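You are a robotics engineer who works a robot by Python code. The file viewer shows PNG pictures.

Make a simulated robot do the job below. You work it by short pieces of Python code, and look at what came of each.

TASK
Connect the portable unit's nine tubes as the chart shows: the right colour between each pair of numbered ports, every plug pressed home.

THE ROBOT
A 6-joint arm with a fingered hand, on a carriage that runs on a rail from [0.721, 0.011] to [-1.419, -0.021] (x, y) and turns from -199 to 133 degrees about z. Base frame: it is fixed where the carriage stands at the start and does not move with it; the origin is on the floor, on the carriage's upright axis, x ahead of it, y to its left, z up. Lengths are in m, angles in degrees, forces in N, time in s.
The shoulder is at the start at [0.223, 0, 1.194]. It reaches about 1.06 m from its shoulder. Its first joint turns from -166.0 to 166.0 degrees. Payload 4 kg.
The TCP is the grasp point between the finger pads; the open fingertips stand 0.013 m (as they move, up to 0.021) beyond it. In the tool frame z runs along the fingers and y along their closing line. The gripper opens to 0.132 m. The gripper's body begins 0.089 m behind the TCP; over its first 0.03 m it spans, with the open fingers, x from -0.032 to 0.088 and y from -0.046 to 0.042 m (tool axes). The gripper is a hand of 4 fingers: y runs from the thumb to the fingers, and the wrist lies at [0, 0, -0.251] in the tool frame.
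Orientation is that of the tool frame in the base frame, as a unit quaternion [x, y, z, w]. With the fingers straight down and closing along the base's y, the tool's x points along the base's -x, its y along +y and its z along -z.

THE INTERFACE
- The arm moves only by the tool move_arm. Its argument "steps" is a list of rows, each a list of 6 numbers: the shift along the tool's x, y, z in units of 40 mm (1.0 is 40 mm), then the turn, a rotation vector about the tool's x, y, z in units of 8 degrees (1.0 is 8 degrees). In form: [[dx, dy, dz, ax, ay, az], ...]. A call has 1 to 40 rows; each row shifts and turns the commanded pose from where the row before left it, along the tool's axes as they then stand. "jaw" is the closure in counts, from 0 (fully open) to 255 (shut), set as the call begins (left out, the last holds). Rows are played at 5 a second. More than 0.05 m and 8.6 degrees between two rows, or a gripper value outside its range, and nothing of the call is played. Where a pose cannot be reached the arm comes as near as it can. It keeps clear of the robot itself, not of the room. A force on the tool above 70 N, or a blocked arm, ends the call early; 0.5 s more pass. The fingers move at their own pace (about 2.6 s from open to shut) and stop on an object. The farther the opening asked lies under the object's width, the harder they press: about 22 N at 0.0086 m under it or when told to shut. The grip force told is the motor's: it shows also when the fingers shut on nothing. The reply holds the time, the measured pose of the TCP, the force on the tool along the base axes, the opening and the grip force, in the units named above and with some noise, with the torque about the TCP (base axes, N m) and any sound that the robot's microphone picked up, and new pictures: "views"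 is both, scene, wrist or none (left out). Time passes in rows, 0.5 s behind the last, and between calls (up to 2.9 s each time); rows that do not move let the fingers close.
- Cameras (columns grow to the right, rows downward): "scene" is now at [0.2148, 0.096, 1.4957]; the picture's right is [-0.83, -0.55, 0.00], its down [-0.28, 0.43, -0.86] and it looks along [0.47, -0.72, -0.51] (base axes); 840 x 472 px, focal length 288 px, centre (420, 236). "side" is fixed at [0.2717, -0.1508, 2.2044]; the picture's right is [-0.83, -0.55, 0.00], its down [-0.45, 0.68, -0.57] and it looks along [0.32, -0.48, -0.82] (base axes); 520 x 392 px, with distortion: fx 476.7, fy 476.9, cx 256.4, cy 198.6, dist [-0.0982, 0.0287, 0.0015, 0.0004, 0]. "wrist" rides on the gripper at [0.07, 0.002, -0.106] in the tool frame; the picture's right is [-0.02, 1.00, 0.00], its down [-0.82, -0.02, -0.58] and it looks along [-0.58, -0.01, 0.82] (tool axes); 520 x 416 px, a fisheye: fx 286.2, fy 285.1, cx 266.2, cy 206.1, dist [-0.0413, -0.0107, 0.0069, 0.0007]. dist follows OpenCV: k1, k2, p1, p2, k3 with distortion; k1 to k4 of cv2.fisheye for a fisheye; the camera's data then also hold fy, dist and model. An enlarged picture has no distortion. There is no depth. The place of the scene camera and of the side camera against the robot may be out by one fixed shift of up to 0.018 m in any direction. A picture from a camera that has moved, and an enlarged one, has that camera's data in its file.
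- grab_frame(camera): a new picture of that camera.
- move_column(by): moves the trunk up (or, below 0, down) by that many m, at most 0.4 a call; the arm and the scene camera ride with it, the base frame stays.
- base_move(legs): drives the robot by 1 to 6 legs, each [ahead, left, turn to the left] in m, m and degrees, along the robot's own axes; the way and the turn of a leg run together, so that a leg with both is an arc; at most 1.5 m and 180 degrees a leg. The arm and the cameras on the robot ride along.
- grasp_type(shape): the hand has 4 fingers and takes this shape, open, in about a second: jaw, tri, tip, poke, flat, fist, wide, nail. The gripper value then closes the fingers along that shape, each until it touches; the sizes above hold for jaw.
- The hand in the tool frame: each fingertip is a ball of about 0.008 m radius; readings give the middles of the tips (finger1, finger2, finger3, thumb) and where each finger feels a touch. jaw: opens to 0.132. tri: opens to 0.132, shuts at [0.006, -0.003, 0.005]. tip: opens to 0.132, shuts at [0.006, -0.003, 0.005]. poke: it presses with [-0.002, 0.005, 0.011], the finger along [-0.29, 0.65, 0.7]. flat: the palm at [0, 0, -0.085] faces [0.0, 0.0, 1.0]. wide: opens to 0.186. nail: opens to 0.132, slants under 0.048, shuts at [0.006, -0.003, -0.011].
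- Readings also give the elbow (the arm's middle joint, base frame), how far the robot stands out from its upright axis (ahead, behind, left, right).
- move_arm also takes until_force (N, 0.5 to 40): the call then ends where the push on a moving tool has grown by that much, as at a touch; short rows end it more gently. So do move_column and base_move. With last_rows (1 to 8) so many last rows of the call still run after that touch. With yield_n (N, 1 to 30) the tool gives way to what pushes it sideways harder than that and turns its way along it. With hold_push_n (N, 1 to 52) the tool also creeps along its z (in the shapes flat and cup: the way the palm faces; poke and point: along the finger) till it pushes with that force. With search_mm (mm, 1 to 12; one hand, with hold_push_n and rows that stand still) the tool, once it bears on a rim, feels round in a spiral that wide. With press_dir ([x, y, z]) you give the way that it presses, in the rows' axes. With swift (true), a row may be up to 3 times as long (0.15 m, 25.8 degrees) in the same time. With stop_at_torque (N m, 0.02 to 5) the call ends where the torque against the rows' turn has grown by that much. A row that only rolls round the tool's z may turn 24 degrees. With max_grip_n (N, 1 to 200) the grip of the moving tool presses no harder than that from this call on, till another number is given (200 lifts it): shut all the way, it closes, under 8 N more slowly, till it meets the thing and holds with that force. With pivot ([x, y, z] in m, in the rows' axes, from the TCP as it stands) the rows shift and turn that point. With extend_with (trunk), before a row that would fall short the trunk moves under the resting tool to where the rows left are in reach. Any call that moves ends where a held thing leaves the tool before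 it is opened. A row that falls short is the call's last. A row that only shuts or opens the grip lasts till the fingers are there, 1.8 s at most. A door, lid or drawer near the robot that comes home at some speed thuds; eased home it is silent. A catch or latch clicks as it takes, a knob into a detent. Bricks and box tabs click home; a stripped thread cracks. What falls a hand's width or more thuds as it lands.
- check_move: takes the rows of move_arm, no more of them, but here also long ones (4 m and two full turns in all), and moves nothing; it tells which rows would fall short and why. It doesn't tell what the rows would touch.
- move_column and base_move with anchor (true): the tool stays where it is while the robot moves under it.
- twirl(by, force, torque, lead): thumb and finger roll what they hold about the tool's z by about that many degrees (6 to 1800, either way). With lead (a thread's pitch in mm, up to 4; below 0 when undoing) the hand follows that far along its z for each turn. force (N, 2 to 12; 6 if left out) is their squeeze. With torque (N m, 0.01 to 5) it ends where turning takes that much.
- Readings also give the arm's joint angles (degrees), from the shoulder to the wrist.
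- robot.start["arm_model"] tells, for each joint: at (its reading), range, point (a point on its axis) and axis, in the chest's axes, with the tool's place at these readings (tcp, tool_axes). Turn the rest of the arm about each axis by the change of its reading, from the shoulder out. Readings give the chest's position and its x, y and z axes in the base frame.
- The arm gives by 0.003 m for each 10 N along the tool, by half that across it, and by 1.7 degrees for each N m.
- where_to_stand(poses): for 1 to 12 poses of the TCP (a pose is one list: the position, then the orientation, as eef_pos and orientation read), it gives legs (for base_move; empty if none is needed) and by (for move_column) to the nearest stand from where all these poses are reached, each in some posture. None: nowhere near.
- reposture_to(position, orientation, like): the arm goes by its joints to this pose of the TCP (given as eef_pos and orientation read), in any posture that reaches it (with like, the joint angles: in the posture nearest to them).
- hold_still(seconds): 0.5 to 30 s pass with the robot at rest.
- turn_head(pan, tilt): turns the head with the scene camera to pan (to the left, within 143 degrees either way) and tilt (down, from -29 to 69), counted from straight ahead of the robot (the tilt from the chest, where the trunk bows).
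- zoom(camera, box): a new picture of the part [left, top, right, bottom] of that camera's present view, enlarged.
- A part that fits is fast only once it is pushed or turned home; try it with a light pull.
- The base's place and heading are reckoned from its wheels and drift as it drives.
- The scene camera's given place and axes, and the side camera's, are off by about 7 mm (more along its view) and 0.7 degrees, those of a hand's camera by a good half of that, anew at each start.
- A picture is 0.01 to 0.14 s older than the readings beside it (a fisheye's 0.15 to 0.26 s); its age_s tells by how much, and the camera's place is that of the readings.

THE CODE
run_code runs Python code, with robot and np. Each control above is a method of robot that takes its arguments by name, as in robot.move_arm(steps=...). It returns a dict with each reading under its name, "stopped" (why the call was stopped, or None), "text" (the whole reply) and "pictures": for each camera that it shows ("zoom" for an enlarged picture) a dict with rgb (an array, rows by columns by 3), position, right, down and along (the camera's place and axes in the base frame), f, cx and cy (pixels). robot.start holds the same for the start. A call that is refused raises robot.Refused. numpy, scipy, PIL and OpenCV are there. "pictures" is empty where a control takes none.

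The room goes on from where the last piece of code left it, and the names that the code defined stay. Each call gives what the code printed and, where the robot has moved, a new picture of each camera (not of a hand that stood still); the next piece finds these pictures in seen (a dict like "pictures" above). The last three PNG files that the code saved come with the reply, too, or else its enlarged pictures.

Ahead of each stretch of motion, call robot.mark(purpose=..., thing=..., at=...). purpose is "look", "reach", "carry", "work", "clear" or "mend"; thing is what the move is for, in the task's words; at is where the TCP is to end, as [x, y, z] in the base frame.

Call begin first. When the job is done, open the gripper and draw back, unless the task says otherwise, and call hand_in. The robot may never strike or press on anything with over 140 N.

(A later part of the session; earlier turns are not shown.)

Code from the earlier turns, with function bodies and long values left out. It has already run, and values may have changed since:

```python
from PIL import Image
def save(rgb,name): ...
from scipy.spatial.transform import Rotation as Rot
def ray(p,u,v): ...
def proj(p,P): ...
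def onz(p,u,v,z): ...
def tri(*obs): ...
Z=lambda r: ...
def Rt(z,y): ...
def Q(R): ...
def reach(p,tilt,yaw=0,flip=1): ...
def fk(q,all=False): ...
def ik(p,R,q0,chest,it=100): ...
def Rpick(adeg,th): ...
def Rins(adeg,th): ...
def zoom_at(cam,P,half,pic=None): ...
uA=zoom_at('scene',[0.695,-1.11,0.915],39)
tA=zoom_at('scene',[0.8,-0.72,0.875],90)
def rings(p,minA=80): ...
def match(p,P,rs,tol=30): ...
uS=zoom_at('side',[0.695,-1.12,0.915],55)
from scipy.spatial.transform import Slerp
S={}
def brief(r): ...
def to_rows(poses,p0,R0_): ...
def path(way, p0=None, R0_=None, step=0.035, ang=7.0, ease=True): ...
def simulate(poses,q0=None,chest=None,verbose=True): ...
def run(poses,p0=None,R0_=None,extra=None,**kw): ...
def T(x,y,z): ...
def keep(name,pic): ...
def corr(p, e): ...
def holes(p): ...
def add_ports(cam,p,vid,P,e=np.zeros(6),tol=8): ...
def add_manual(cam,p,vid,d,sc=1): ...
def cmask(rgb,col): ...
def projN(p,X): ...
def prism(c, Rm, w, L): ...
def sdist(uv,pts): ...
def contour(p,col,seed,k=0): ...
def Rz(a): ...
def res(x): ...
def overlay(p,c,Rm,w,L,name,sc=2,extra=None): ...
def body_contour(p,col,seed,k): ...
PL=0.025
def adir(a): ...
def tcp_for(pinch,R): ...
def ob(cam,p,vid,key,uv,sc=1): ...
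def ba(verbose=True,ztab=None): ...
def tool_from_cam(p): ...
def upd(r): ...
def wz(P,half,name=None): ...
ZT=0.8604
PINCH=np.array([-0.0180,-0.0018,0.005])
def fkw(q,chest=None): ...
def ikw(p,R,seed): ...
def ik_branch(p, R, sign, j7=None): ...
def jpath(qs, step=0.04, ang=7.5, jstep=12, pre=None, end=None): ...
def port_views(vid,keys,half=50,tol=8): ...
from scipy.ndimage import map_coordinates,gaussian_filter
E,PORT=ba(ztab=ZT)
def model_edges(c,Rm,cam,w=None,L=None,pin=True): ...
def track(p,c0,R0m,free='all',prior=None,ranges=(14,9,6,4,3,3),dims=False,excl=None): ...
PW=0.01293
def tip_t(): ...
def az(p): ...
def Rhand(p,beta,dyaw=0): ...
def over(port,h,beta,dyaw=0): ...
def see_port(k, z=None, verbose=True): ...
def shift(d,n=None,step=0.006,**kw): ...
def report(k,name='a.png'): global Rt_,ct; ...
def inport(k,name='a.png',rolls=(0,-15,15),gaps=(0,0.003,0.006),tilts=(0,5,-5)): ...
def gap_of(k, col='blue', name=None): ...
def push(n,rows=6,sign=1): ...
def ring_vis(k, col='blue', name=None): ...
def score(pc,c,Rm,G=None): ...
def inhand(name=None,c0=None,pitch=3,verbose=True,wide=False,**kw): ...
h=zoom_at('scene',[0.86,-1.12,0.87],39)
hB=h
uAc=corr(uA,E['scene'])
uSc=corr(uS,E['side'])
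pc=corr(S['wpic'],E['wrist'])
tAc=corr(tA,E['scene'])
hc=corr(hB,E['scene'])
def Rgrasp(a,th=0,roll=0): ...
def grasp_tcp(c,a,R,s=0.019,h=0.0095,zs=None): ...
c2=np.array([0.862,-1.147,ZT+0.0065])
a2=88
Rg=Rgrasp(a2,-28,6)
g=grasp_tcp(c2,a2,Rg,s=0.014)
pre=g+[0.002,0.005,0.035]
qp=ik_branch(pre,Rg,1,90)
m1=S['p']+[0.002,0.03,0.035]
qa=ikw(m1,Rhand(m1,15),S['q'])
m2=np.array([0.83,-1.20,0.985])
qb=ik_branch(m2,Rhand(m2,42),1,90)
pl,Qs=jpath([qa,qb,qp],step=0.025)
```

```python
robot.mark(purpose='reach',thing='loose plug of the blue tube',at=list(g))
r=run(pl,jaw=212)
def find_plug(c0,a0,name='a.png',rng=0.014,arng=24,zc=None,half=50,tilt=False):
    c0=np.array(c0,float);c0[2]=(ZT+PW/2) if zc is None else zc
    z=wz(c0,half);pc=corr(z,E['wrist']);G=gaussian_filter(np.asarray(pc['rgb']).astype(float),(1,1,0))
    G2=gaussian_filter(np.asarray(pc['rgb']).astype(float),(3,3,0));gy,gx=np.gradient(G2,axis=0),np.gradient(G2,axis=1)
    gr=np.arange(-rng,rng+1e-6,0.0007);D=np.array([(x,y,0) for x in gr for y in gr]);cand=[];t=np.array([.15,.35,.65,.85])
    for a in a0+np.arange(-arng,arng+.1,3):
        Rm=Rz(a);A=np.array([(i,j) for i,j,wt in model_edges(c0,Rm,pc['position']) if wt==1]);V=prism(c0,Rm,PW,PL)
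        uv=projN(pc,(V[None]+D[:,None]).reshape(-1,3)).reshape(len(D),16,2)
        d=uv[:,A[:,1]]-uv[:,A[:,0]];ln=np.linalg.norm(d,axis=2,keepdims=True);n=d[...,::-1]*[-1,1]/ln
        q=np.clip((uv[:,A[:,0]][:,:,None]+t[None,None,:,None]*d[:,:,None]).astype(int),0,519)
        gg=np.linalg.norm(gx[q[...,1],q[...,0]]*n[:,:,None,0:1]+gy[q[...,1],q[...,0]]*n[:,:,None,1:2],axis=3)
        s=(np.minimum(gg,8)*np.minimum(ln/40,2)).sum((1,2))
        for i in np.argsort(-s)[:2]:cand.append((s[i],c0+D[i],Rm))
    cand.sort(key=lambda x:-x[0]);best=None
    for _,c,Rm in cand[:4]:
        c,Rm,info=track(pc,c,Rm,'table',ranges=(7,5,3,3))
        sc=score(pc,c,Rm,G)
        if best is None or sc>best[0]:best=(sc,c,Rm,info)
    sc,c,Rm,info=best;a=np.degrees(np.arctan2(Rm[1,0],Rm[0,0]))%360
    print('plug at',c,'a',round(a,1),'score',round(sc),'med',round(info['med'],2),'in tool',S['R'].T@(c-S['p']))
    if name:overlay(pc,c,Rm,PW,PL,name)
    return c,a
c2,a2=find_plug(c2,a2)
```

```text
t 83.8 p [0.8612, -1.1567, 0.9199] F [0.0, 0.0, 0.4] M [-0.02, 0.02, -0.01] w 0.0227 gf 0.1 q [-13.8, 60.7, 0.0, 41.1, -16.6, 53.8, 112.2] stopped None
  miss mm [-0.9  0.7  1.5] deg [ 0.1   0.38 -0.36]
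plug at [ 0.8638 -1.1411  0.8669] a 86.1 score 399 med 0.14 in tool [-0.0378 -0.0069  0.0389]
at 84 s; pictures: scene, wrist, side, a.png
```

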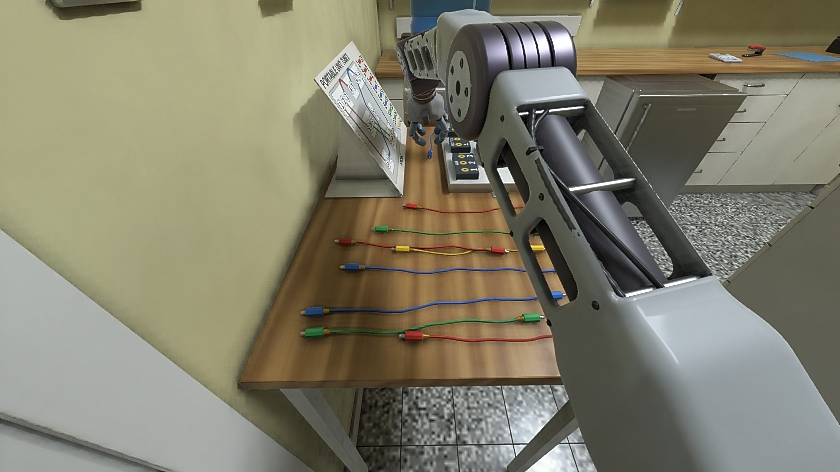

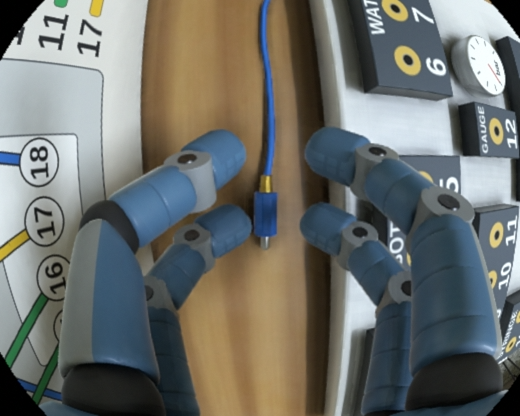

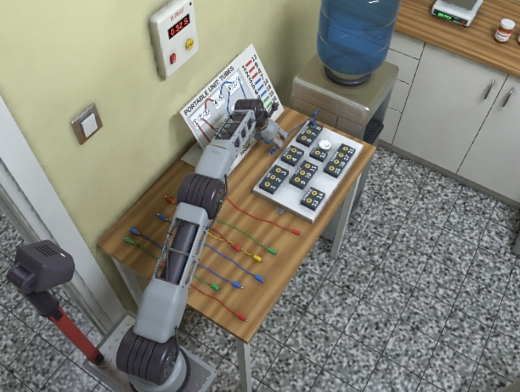

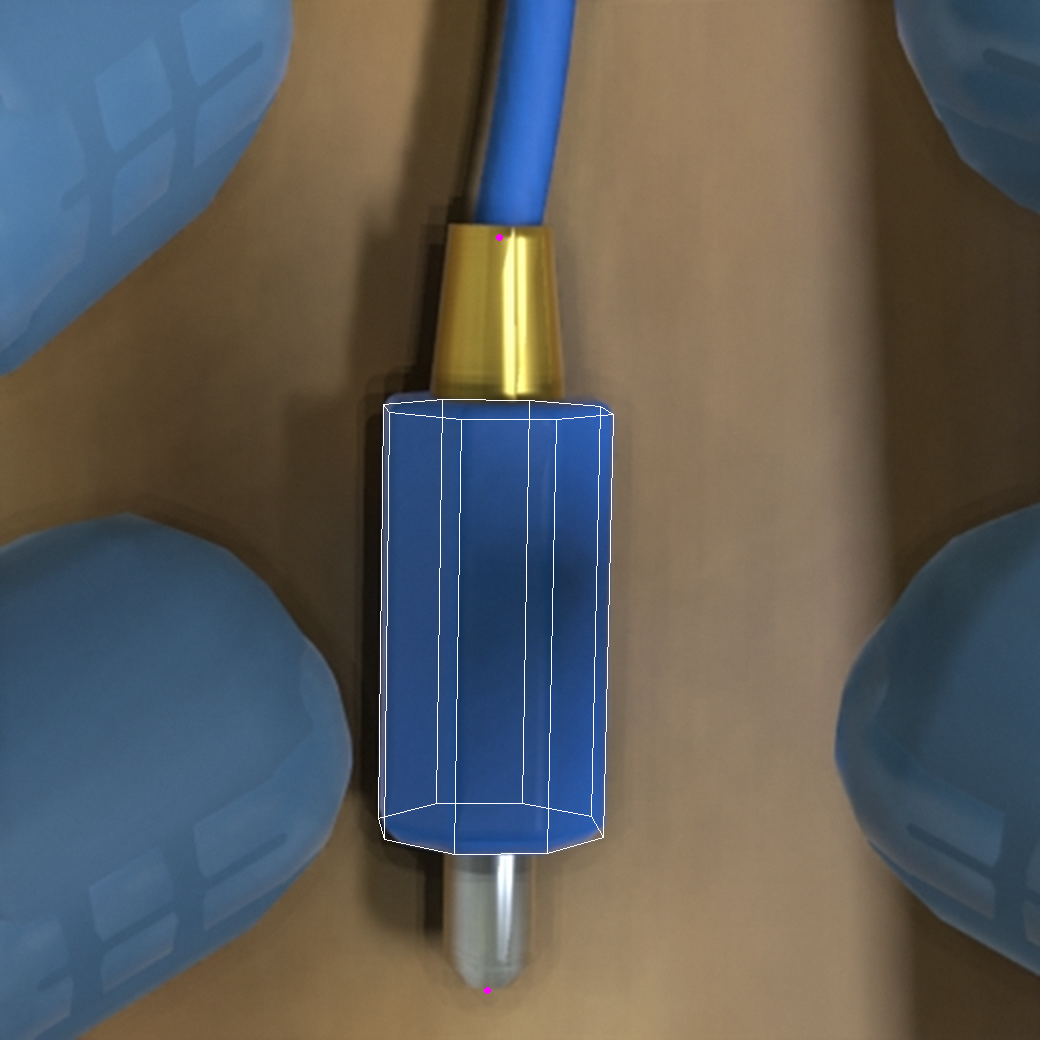

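```python
PINL=0.010
Rg=Rgrasp(a2,-28,3);g=grasp_tcp(c2+[0.0005,0,0],a2,Rg,s=0.015,h=0.0095)
pl=path([(g+[0,0,0.012],Rg),(g+[0,0,-0.001],Rg)],step=0.005,ease=False)
r=run(pl,until_force=3);print(r.get('touch'))
z=wz(c2,60);save(z['rgb'],'a.png')
r=upd(robot.move_arm(steps=[[0]*6]*4,jaw=255));brief(r);print(r['fingertips'],r.get('touch'))
z=wz(c2,60);save(z['rgb'],'b.png')
```

```text
t 86.2 p [0.8628, -1.1575, 0.8837] F [2.1, -0.5, 0.4] M [0.01, 0.03, -0.05] w 0.0221 gf 0.0 q [-13.2, 61.5, 0.0, 44.5, -14.4, 48.9, 114.0] stopped stopped in row 8: the force on the tool changed by as much as was asked; the commanded pose now lies on the row's line, as far along as the tool got
  miss mm [0.5 0.3 2.9] deg [ 0.19  0.04 -0.04]
[None, [-0.0186, 0.044, -0.0134], [-0.0226, -0.0182, 0.0138], None]
t 88.0 p [0.8623, -1.157, 0.8873] F [0.3, 0.2, 4.4] M [0.05, -0.03, -0.02] w 0.0022 gf 18.2 q [-13.1, 61.3, 0.0, 44.5, -14.2, 49.0, 113.8] stopped None
[[0.0172, 0.0047, 0.0036], [-0.018, 0.007, 0.003], [-0.0182, -0.0096, 0.0041], [0.0188, -0.0054, 0.0035]] [None, [-0.0185, 0.0039, 0.0086], [-0.0216, -0.0073, 0.0088], None]
at 88 s; pictures: scene, wrist, side, a.png, b.png
```

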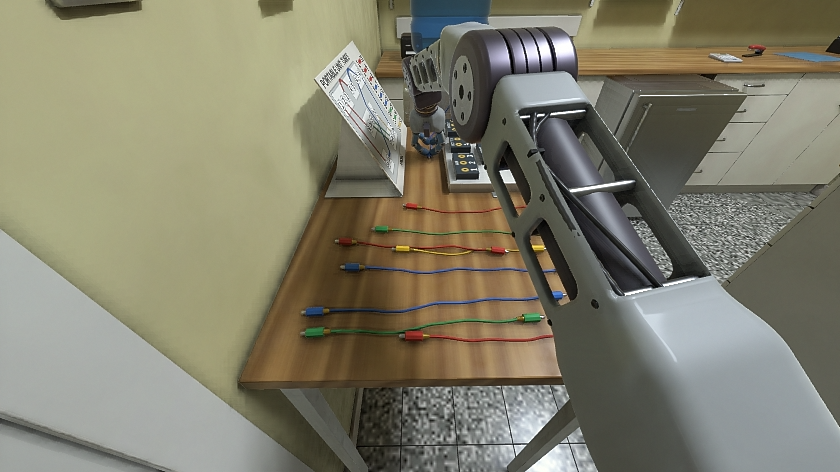

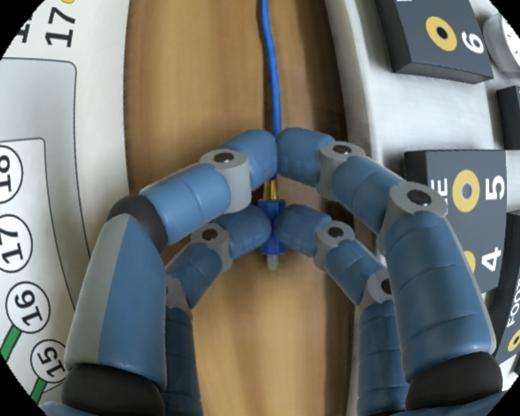

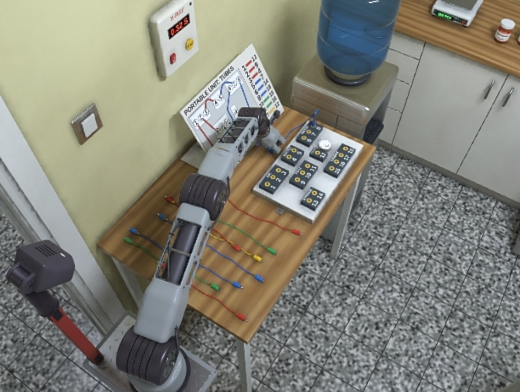

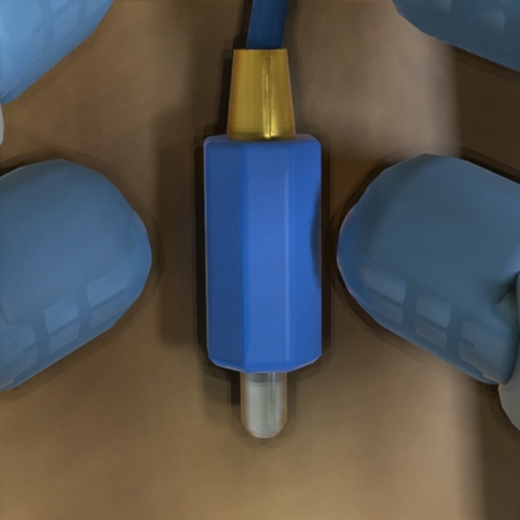

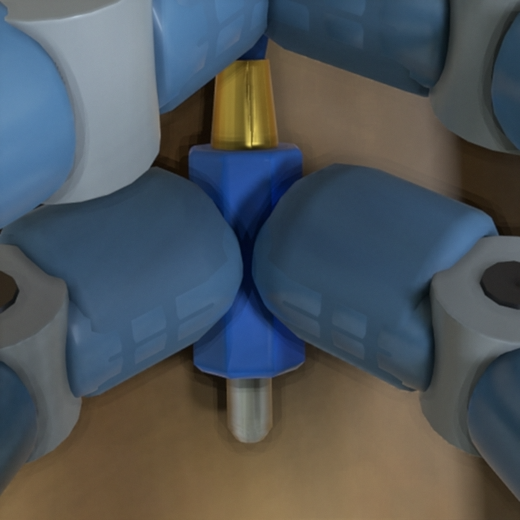

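```python
robot.mark(purpose='carry',thing='slide the loose blue plug within reach',at=[0.874,-1.055,0.882])
pin0=T(*PINCH);dest=np.array([0.875,-1.032,pin0[2]])
Rn=Rgrasp(84,-10,0)
ps=[];sl=Slerp([0,1],Rot.from_matrix([S['R'],Rn]))
for u in np.cumsum([0.4,0.8]+[1]*6+[0.8,0.4])/8.4:
    u=min(u,1);R_=sl(u).as_matrix();ps.append((pin0+(dest-pin0)*u-R_@PINCH,R_))
simulate(ps)
r=run(ps,hold_push_n=3,press_dir=[float(v) for v in S['R'].T@[0,0,-1]]);print(r['fingertips'],r.get('touch'))
z=wz(T(*PINCH),60)
```

```text
n 10 ok True err 0.0 
 min [-13.  53.  44. -14.  49. 112.] max [-13.  61.  58.  -4.  60. 114.] maxstep [0. 1. 2. 1. 1. 0.] end [-13.  53.  58.  -4.  60. 112.]
t 90.5 p [0.8715, -1.049, 0.8831] F [-0.1, -2.4, 2.1] M [-0.02, 0.0, 0.0] w 0.0022 gf 22.2 q [-13.4, 52.7, 0.0, 58.3, -4.2, 59.1, 111.7] stopped None
  miss mm [-0.1 -0.6  2.3] deg [-0.46  0.12  0.08]
[[0.0172, 0.0047, 0.0036], [-0.018, 0.007, 0.003], [-0.0182, -0.0096, 0.0041], [0.0188, -0.0054, 0.0035]] [None, [-0.0195, 0.0038, 0.012], [-0.0189, -0.0076, 0.0116], None]
at 91 s; pictures: scene, wrist, side, 349_zoom.png
```

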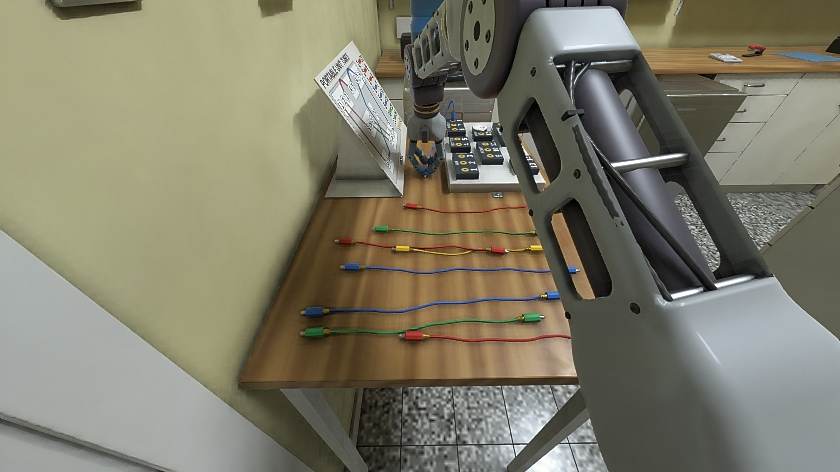

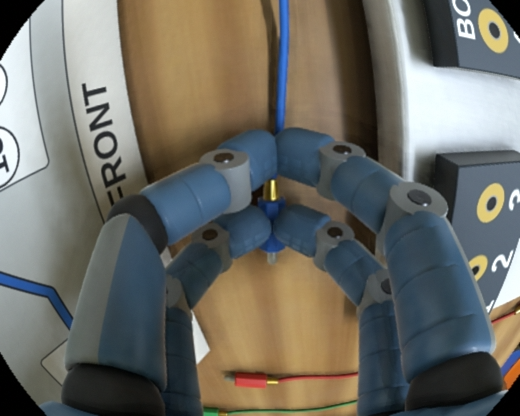

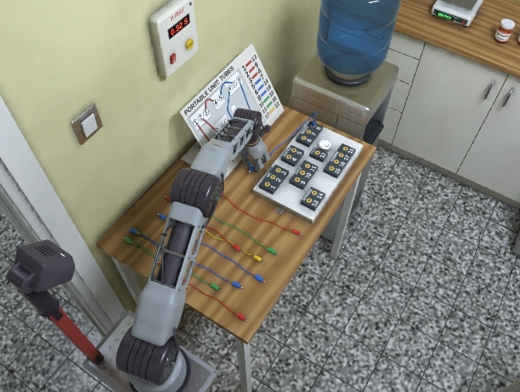

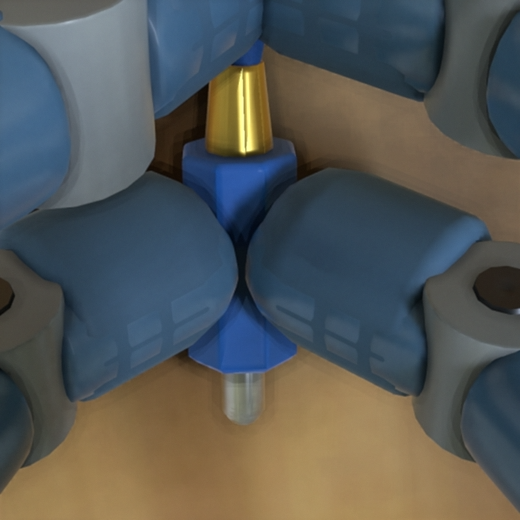

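```python
c2=T(*PINCH)+adir(84)*0.003
Rg=Rgrasp(84,0);g=grasp_tcp(c2,84,Rg)
robot.mark(purpose='reach',thing='loose plug of the blue tube',at=list(g))
pl=path([(S['p']+[0,0,0.003],S['R']),(g+[0,0,0.008],Rg)],step=0.004,ang=5,ease=False)
simulate(pl)
r=run(pl,jaw=210)
c2,a2=find_plug(c2,84)
```

```text
n 4 ok True err 0.0 
 min [-13.  53.  37.  -4.  59. 109.] max [-12.  63.  58.   0.  80. 112.] maxstep [0. 4. 8. 2. 8. 1.] end [-12.  63.  37.   0.  80. 109.]
t 91.8 p [0.8726, -1.0533, 0.881] F [-1.0, 0.5, 0.1] M [0.02, 0.01, -0.04] w 0.0237 gf 0.2 q [-12.0, 63.7, 0.0, 36.0, 0.3, 80.5, 108.4] stopped None
  miss mm [ 0.3 -0.2 -1.2] deg [ 0.29 -0.16  0.15]
plug at [ 0.8794 -1.0394  0.8669] a 75.5 score 219 med 0.43 in tool [-0.0153 -0.0068  0.0149]
at 92 s; pictures: scene, wrist, side, a.png
```

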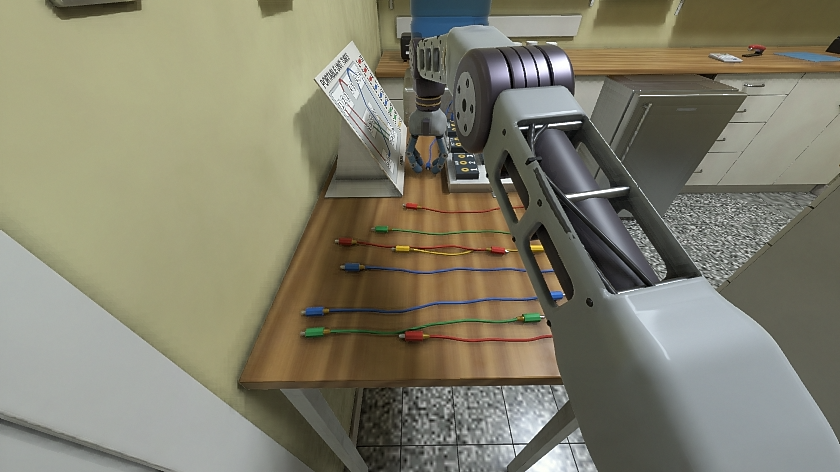

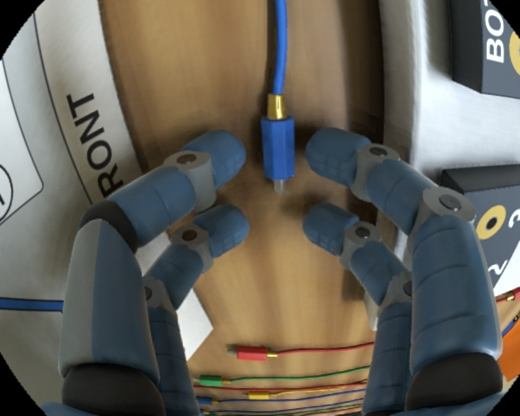

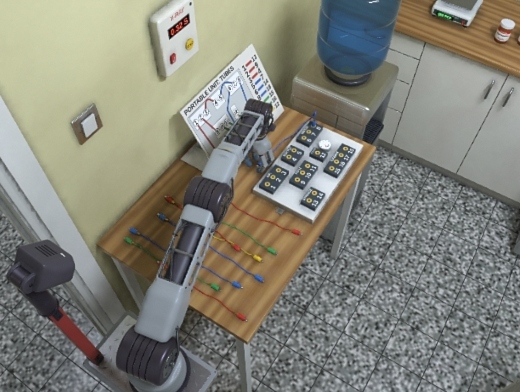

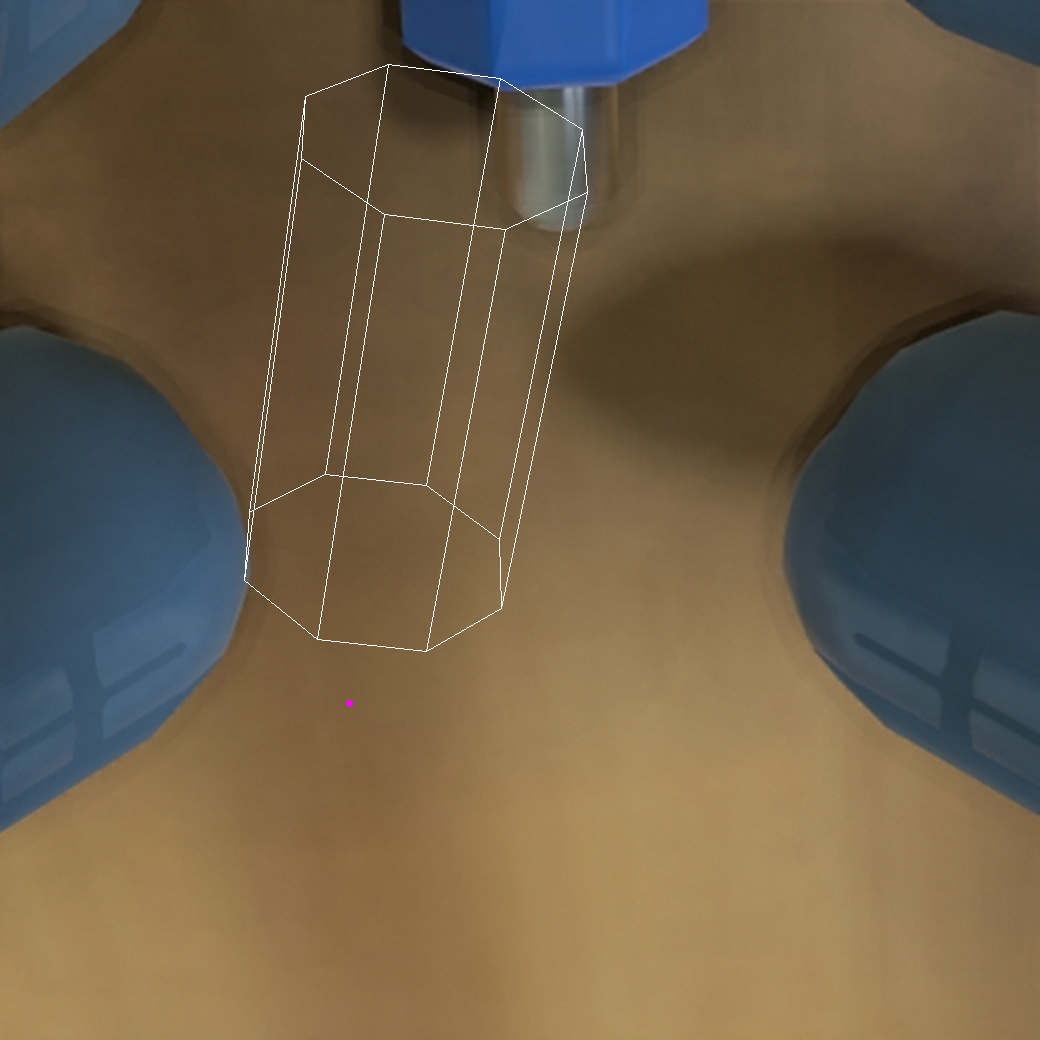

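```python
pc=corr(S['wpic'],E['wrist']);c2=onz(pc,278,147,ZT+0.0065)
c2,a2=find_plug(c2,84)
h=zoom_at('side',[0.81,-1.22,0.92],40);Image.fromarray(h['rgb']).resize((1040,784),Image.LANCZOS).save('b.png')
h=zoom_at('scene',[0.81,-1.22,0.92],39);save(h['rgb'],'c.png')
```

```text
plug at [ 0.8702 -1.0688  0.8669] a 86.6 score 411 med 0.4 in tool [ 0.0149 -0.0006  0.0147]
at 92 s; pictures: a.png, b.png, c.png
```

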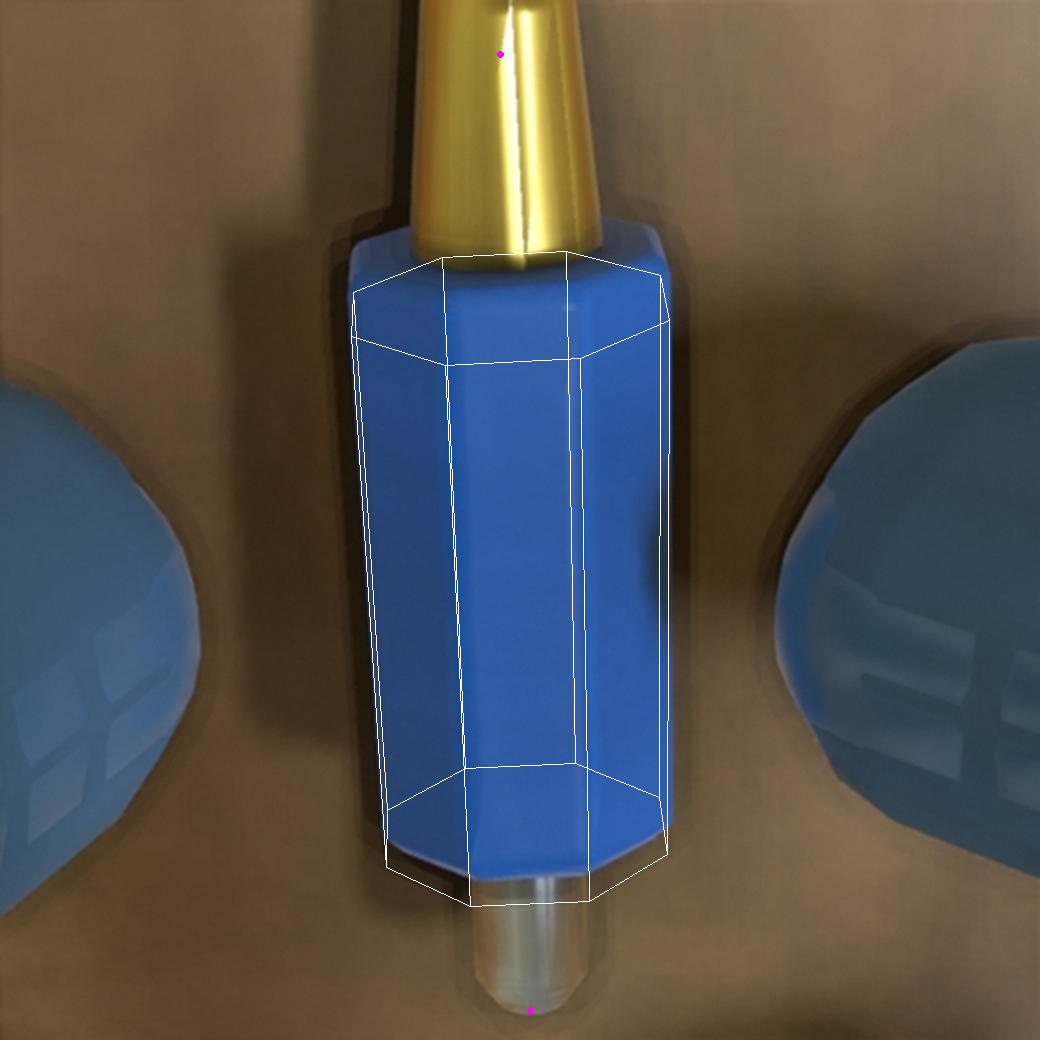

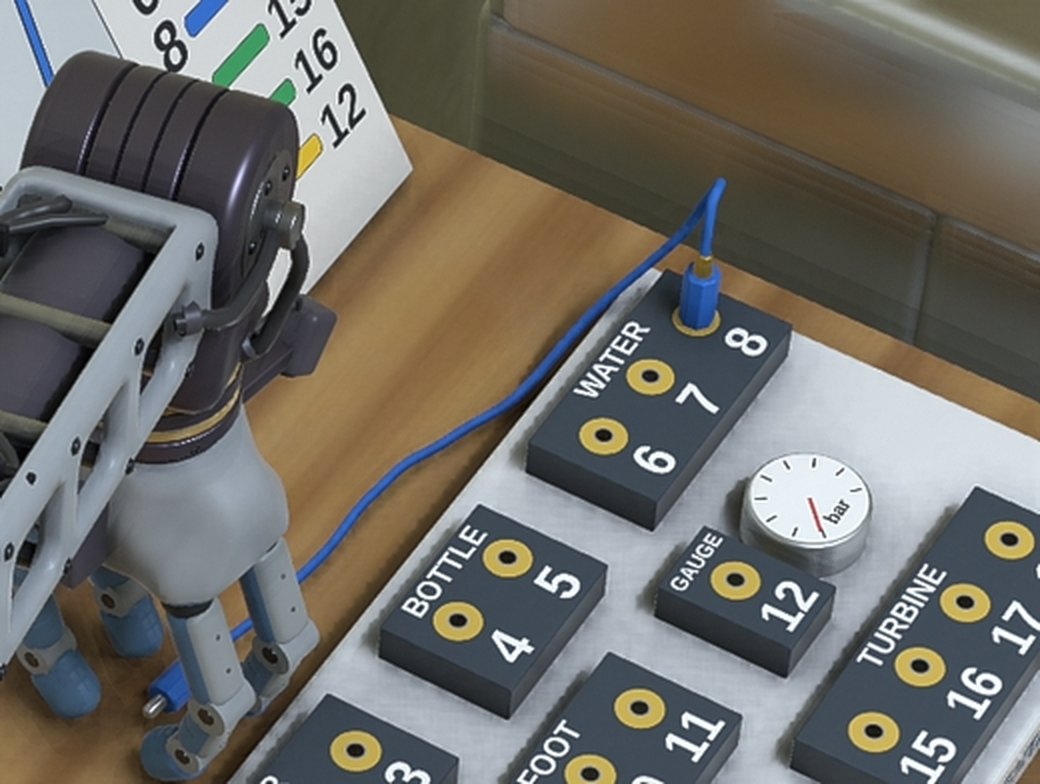

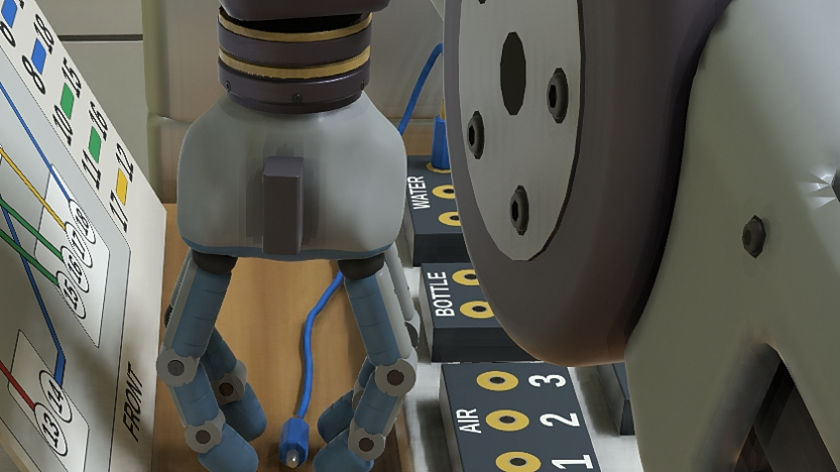

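```python
c2=np.array([0.8701,-1.0705,ZT+0.0065])
for th in (-6,-7,-8,-10):
    Rg=Rgrasp(a2,th);g=grasp_tcp(c2,a2,Rg,h=0.0095);print(th,ik(g,Rg,S['q'],S['chest']))
Rg=Rgrasp(a2,-8);g=grasp_tcp(c2,a2,Rg,h=0.0095)
robot.mark(purpose='reach',thing='loose plug of the blue tube',at=list(g))
pl=path([(g+[0,0.004,0.006],Rg),(g+[0,0,0.002],Rg),(g+[0,0,-0.005],Rg)],step=0.004,ang=3,ease=False)
simulate(pl)
r=run(pl,until_force=4);print(r.get('touch'),T(*PINCH)-[0,0,ZT])
c2,a2=find_plug(c2,a2,rng=0.008,arng=9)
```

```text
-6 (array([-11.6499,  68.4785,  26.8988,  -1.6478,  78.8527, 105.9908]), np.float64(6.220740511234702e-07))
-7 (array([-11.7389,  66.5423,  30.949 ,  -1.9573,  75.7816, 106.2122]), np.float64(4.62886858878661e-06))
-8 (array([-11.8288,  64.9419,  34.2975,  -2.2792,  73.0788, 106.4506]), np.float64(7.323437432305132e-06))
-10 (array([-12.0113,  62.2968,  39.8521,  -2.9648,  68.2648, 106.9825]), np.float64(2.643109040309628e-08))
n 13 ok True err 0.0 
 min [-12.  64.  34.  -2.  72. 106.] max [-12.  65.  36.   0.  80. 108.] maxstep [0. 1. 1. 0. 1. 0.] end [-12.  65.  35.  -2.  72. 106.]
t 95.1 p [0.8689, -1.0934, 0.8776] F [-0.4, 0.5, 1.3] M [0.03, -0.04, 0.0] w 0.0236 gf 0.1 q [-11.9, 64.9, 0.0, 34.4, -2.1, 73.0, 106.6] stopped stopped in row 13: the force on the tool changed by as much as was asked; the commanded pose now lies on the row's line, as far along as the tool got
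  miss mm [ 1.1 -0.9  4.9] deg [ 0.06 -0.17 -0.2 ]
[None, None, [-0.0227, -0.0175, 0.0154], None] [ 0.8709 -1.0779  0.0094]
plug at [ 0.8699 -1.0708  0.8669] a 86.7 score 421 med 0.24 in tool [-0.0254 -0.0003  0.007 ]
at 95 s; pictures: scene, wrist, side, a.png
```

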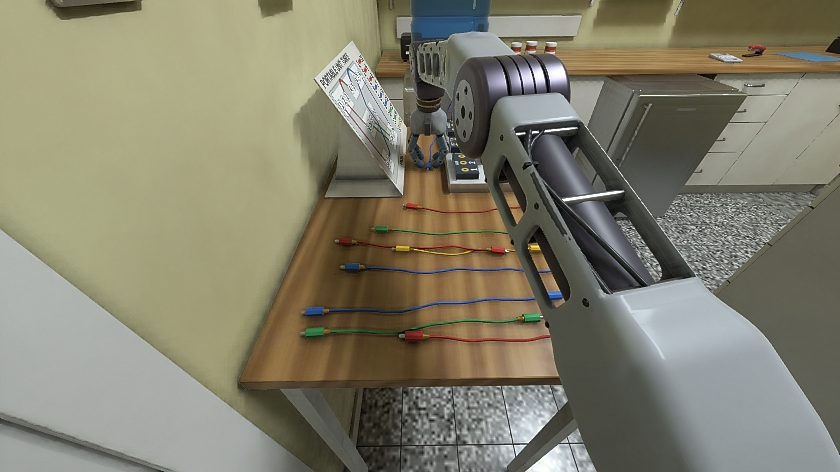

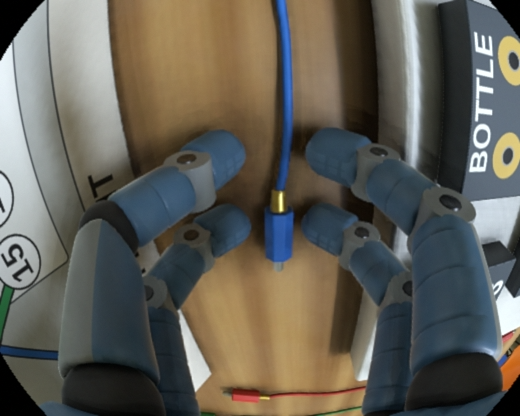

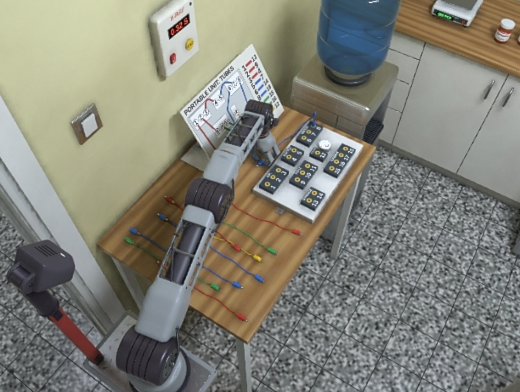

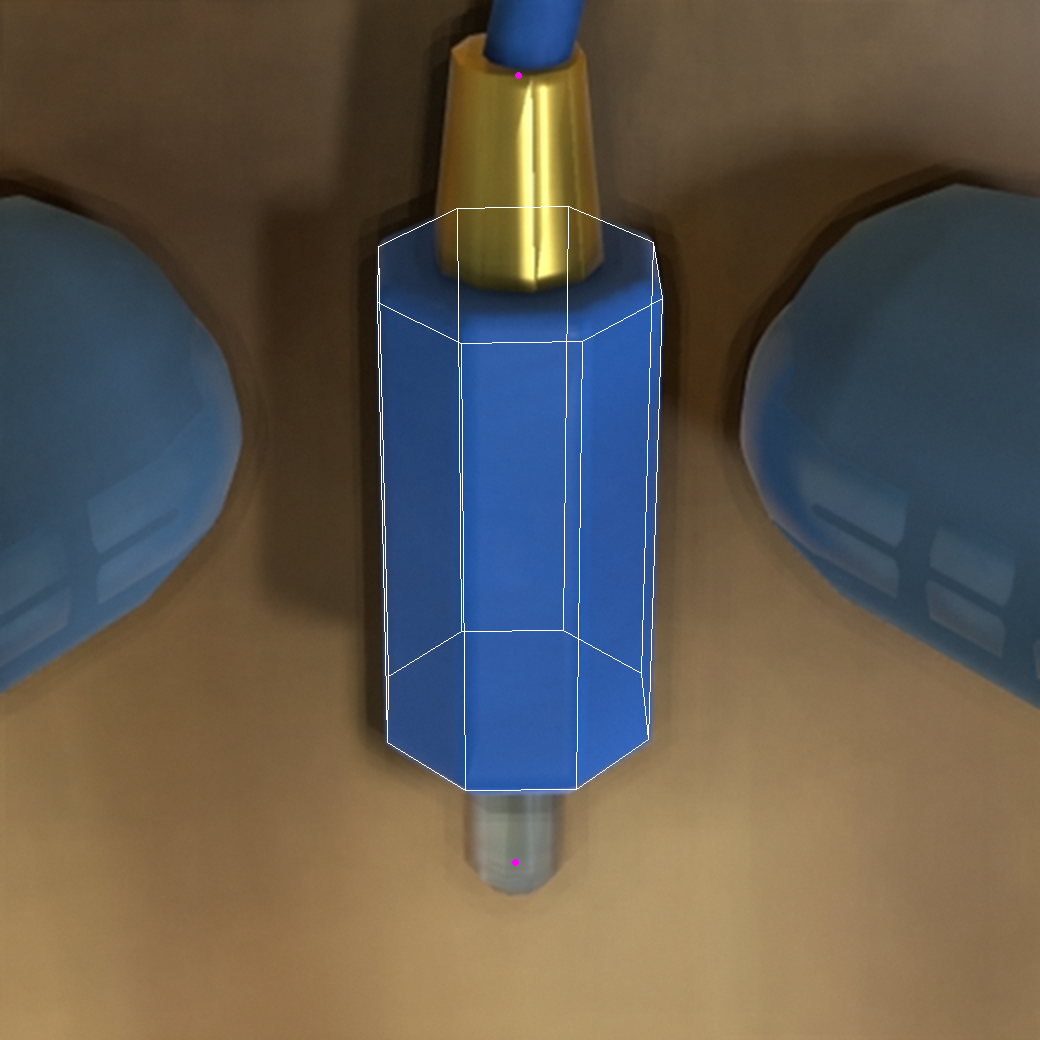

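```python
r=shift([-0.0012,0,-0.002],n=1,jaw=243,extra=[[0]*6]*2);print(r['fingertips'],r.get('touch'))
z=wz(T(*PINCH),50);save(z['rgb'],'a.png')
robot.mark(purpose='carry',thing='loose plug of the blue tube, to port 18',at=[0.631,-1.262,0.95])
d=S['R'].T@(adir(a2)*0.006)
rows=[[float(v) for v in np.r_[d/0.04,0,-2.5/8,0]]]*4
Rn=S['R']@Rot.from_euler('y',-10,degrees=True).as_matrix();print(Rn[:,2],Rgrasp(a2,2)[:,2])
```

```text
t 96.1 p [0.8659, -1.0938, 0.8769] F [1.2, -0.3, 3.3] M [0.03, -0.01, -0.03] w 0.0101 gf 11.1 q [-11.7, 64.9, 0.0, 34.6, -2.0, 72.8, 106.4] stopped None
  moved mm [-2.6 -0.  -0.9] asked [-1.2  0.  -2. ]
[[0.0177, 0.0077, 0.0017], [-0.0173, 0.0124, 0.0042], [-0.0174, -0.012, 0.0042], [0.0179, -0.0061, 0.0029]] [None, [-0.0209, 0.0069, 0.0064], [-0.0196, -0.008, 0.0072], None]
[ 0.006   0.0347 -0.9994] [ 0.002   0.0348 -0.9994]
at 96 s; pictures: scene, wrist, side, a.png
```

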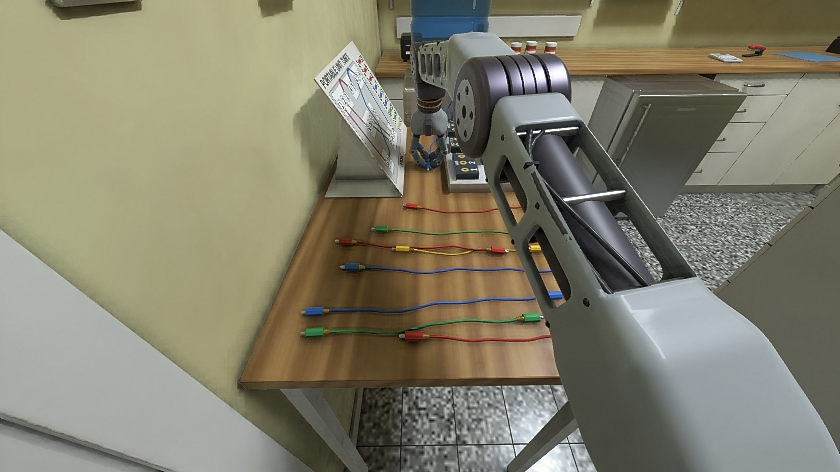

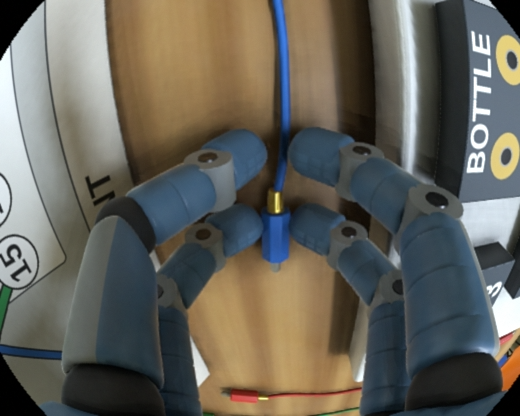

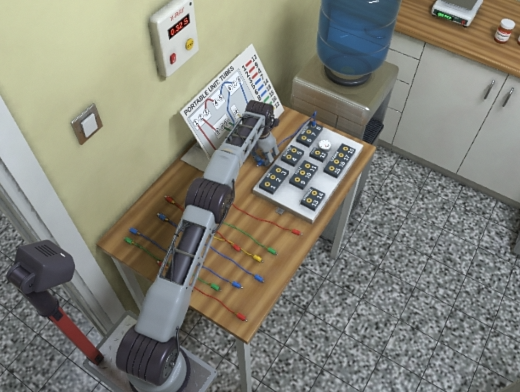

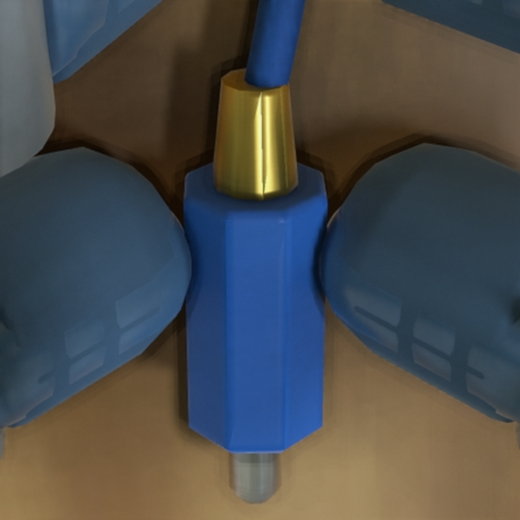

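```python
pin0=T(*PINCH);dest=pin0+adir(a2+4)*0.031;Rn=Rgrasp(a2,1)
ps=[];sl=Slerp([0,1],Rot.from_matrix([S['R'],Rn]))
for u in (0.2,0.45,0.7,0.9,1.0):
    R_=sl(u).as_matrix();ps.append((pin0+(dest-pin0)*u-R_@PINCH,R_))
simulate(ps)
r=run(ps,hold_push_n=5,press_dir=[float(v) for v in S['R'].T@[0,0,-1]]);print(r['fingertips'],r.get('touch'))
ct,Rt_=inhand('a.png',pitch=-3)
```

```text
n 5 ok True err 0.0 
 min [-12.  65.  27.  -2.  73. 105.] max [-11.  69.  35.   0.  86. 106.] maxstep [0. 1. 2. 1. 3. 0.] end [-11.  69.  27.   0.  86. 105.]
t 97.6 p [0.8656, -1.0645, 0.8765] F [0.4, -2.8, 6.5] M [-0.1, 0.03, 0.02] w 0.0058 gf 0.1 q [-11.6, 68.0, 0.0, 27.8, -0.1, 84.8, 105.5] stopped None
  miss mm [0.7 1.6 2.2] deg [-0.32  0.23 -0.09]
[[0.0176, 0.0073, 0.0031], [-0.0182, 0.0131, 0.0063], [-0.0186, -0.0129, 0.0054], [0.0179, -0.0114, 0.0047]] [None, [-0.018, 0.0073, 0.006], [-0.0189, -0.0064, 0.0059], None]
in hand: centre [-0.0259 -0.0016  0.0078] pitch -9.3 side -0.4 roll 3.4 tip [-0.0481 -0.0017  0.0041] score 448 med 0.26
at 98 s; pictures: scene, wrist, side, a.png
```

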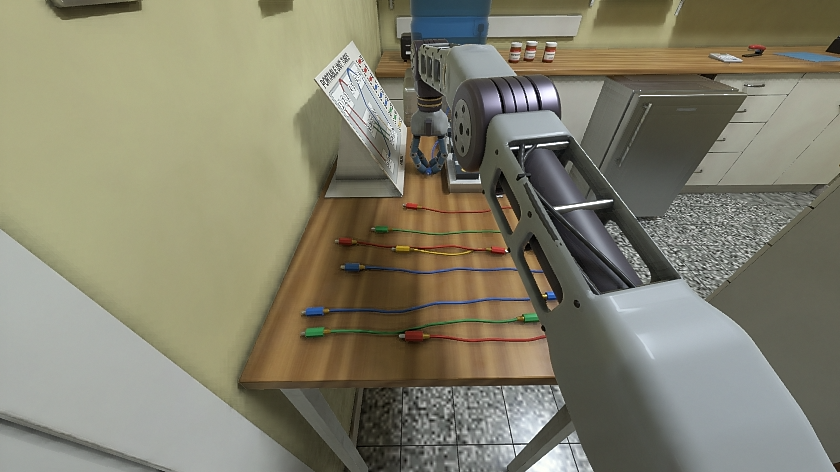

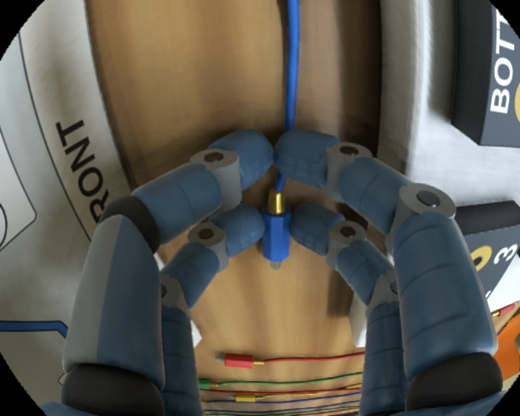

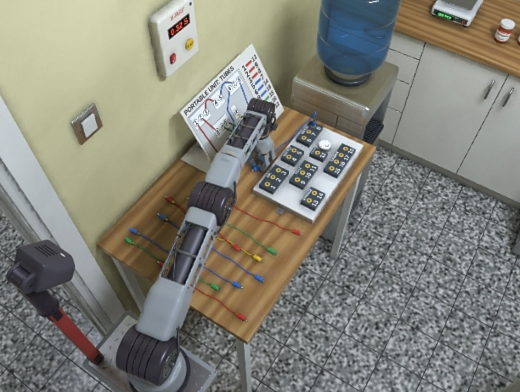

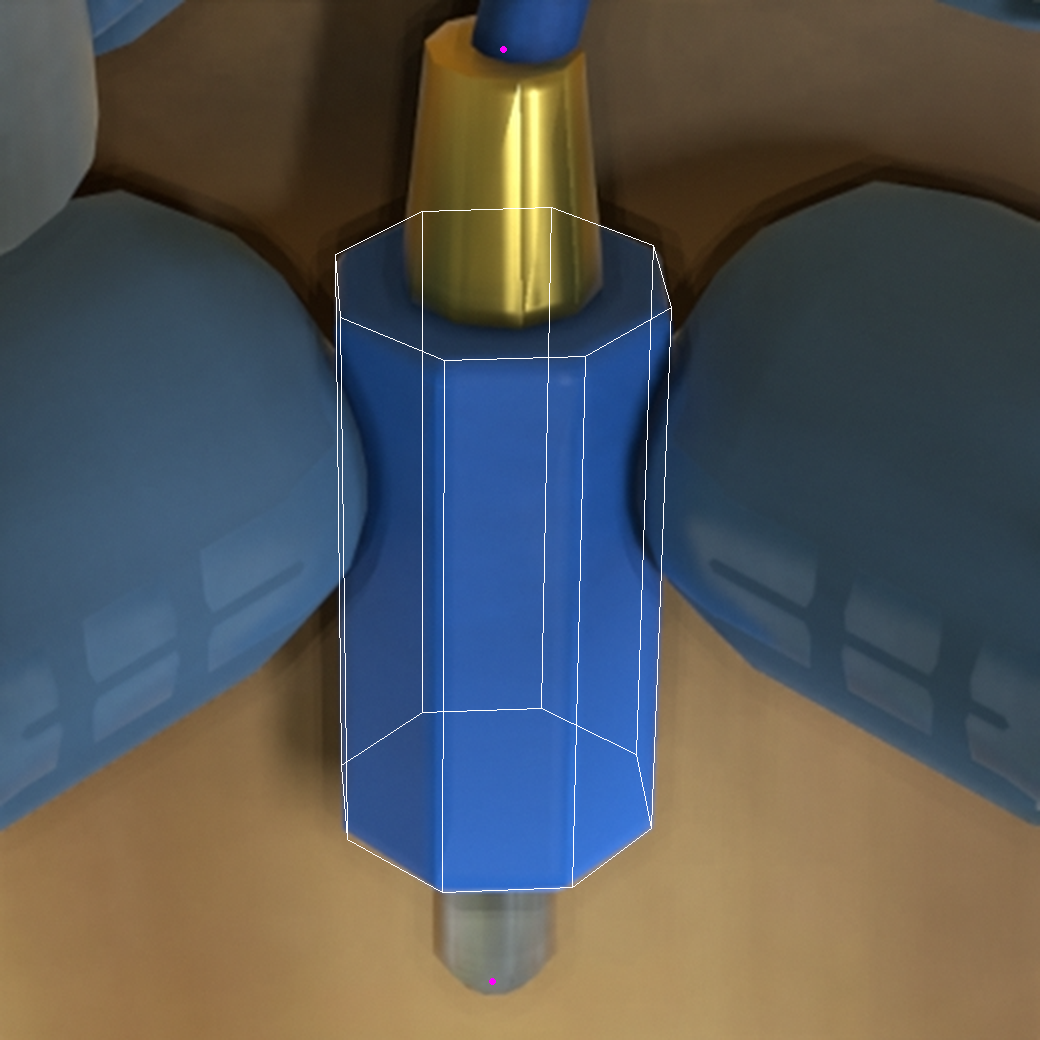

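```python
r=upd(robot.move_arm(steps=[[0]*6]*3,jaw=255));brief(r);print(r['fingertips'],r.get('touch'))
pf,Rf=over(18,0.016,7)
m0=S['p']+[0,-0.012,0.035];q0=ikw(m0,Rgrasp(a2+4,-10),S['q'])
m1=np.array([0.81,-1.16,1.06]);q1=ik_branch(m1,Rhand(m1,42),1,90)
m2=np.array([0.71,-1.29,1.10]);q2=ik_branch(m2,Rhand(m2,12),-1,90)
m3=np.array([0.65,-1.312,1.035]);q3=ik_branch(m3,Rhand(m3,8),-1,90)
qf=ik_branch(pf,Rf,-1,90)
pl,Qs=jpath([q0,q1,q2,q3,qf],step=0.032)
print(np.c_[Qs.round(0),[p for p,_ in pl]])
print(robot.check_move(steps=to_rows(pl,S['p'],S['R']))['text'])
```

```text
t 98.7 p [0.866, -1.0638, 0.8765] F [-2.0, 3.2, 10.4] M [-0.16, 0.1, -0.04] w 0.0 gf 3.0 q [-11.6, 68.1, 0.0, 27.5, -0.3, 85.0, 105.7] stopped None
[[0.0181, 0.0063, 0.0051], [-0.0182, 0.0131, 0.0063], [-0.0186, -0.0129, 0.0054], [0.0177, -0.0057, 0.0067]] [None, [-0.018, 0.0072, 0.0069], [-0.0194, -0.0055, 0.0058], None]
[[-12.      66.      31.      -1.      82.     105.       0.8649  -1.0666   0.8852]
 [-12.      61.      39.      -2.      75.     104.       0.8636  -1.0695   0.8997]
 [-12.      55.      48.      -2.      65.     102.       0.8648  -1.08     0.9225]
 [-11.      51.      53.      -2.      57.      99.       0.8637  -1.0941   0.9479]
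 [-11.      48.      57.      -1.      49.      96.       0.8567  -1.1073   0.9755]
 [-10.      45.      61.      -1.      42.      94.       0.8454  -1.1199   1.002 ]
 [ -8.      43.      64.      -0.      35.      92.       0.8317  -1.1335   1.027 ]
 [ -7.      41.      65.      -0.      29.      90.       0.8171  -1.1494   1.0498]
 [ -6.      41.      65.       0.      23.      90.       0.8032  -1.1694   1.0698]
 [ -5.      43.      63.       0.      17.      90.       0.7896  -1.1931   1.0855]
 [ -4.      45.      61.      -0.      12.      90.       0.7749  -1.2181   1.0978]
 [ -3.      48.      57.      -0.       7.      90.       0.758   -1.2433   1.1064]
 [ -2.      51.      53.      -0.       3.      90.       0.7379  -1.2674   1.1095]
 [ -0.      55.      50.      -0.      -2.      90.       0.7143  -1.287    1.1032]
 [  1.      58.      48.      -0.      -5.      90.       0.6936  -1.298    1.0827]
 [  2.      61.      47.      -0.      -7.      90.       0.6768  -1.3049   1.0567]
 [  3.      63.      46.      -0.     -10.      90.       0.6568  -1.3106   1.0333]
 [  4.      63.      50.      -0.     -17.      90.       0.6374  -1.3047   1.0229]
 [  5.      62.      56.      -0.     -22.      90.       0.6317  -1.2897   0.9957]
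 [  5.      61.      61.      -0.     -25.      90.       0.6296  -1.2756   0.9788]
 [  5.      60.      63.      -0.     -27.      90.       0.6291  -1.2684   0.9728]]
every row is in reach
fingertips at the last pose, as now bent (base frame): [[0.624, -1.277, 0.981], [0.617, -1.272, 0.946], [0.643, -1.274, 0.946], [0.636, -1.279, 0.981]]
at 99 s; pictures: scene, wrist, side
```

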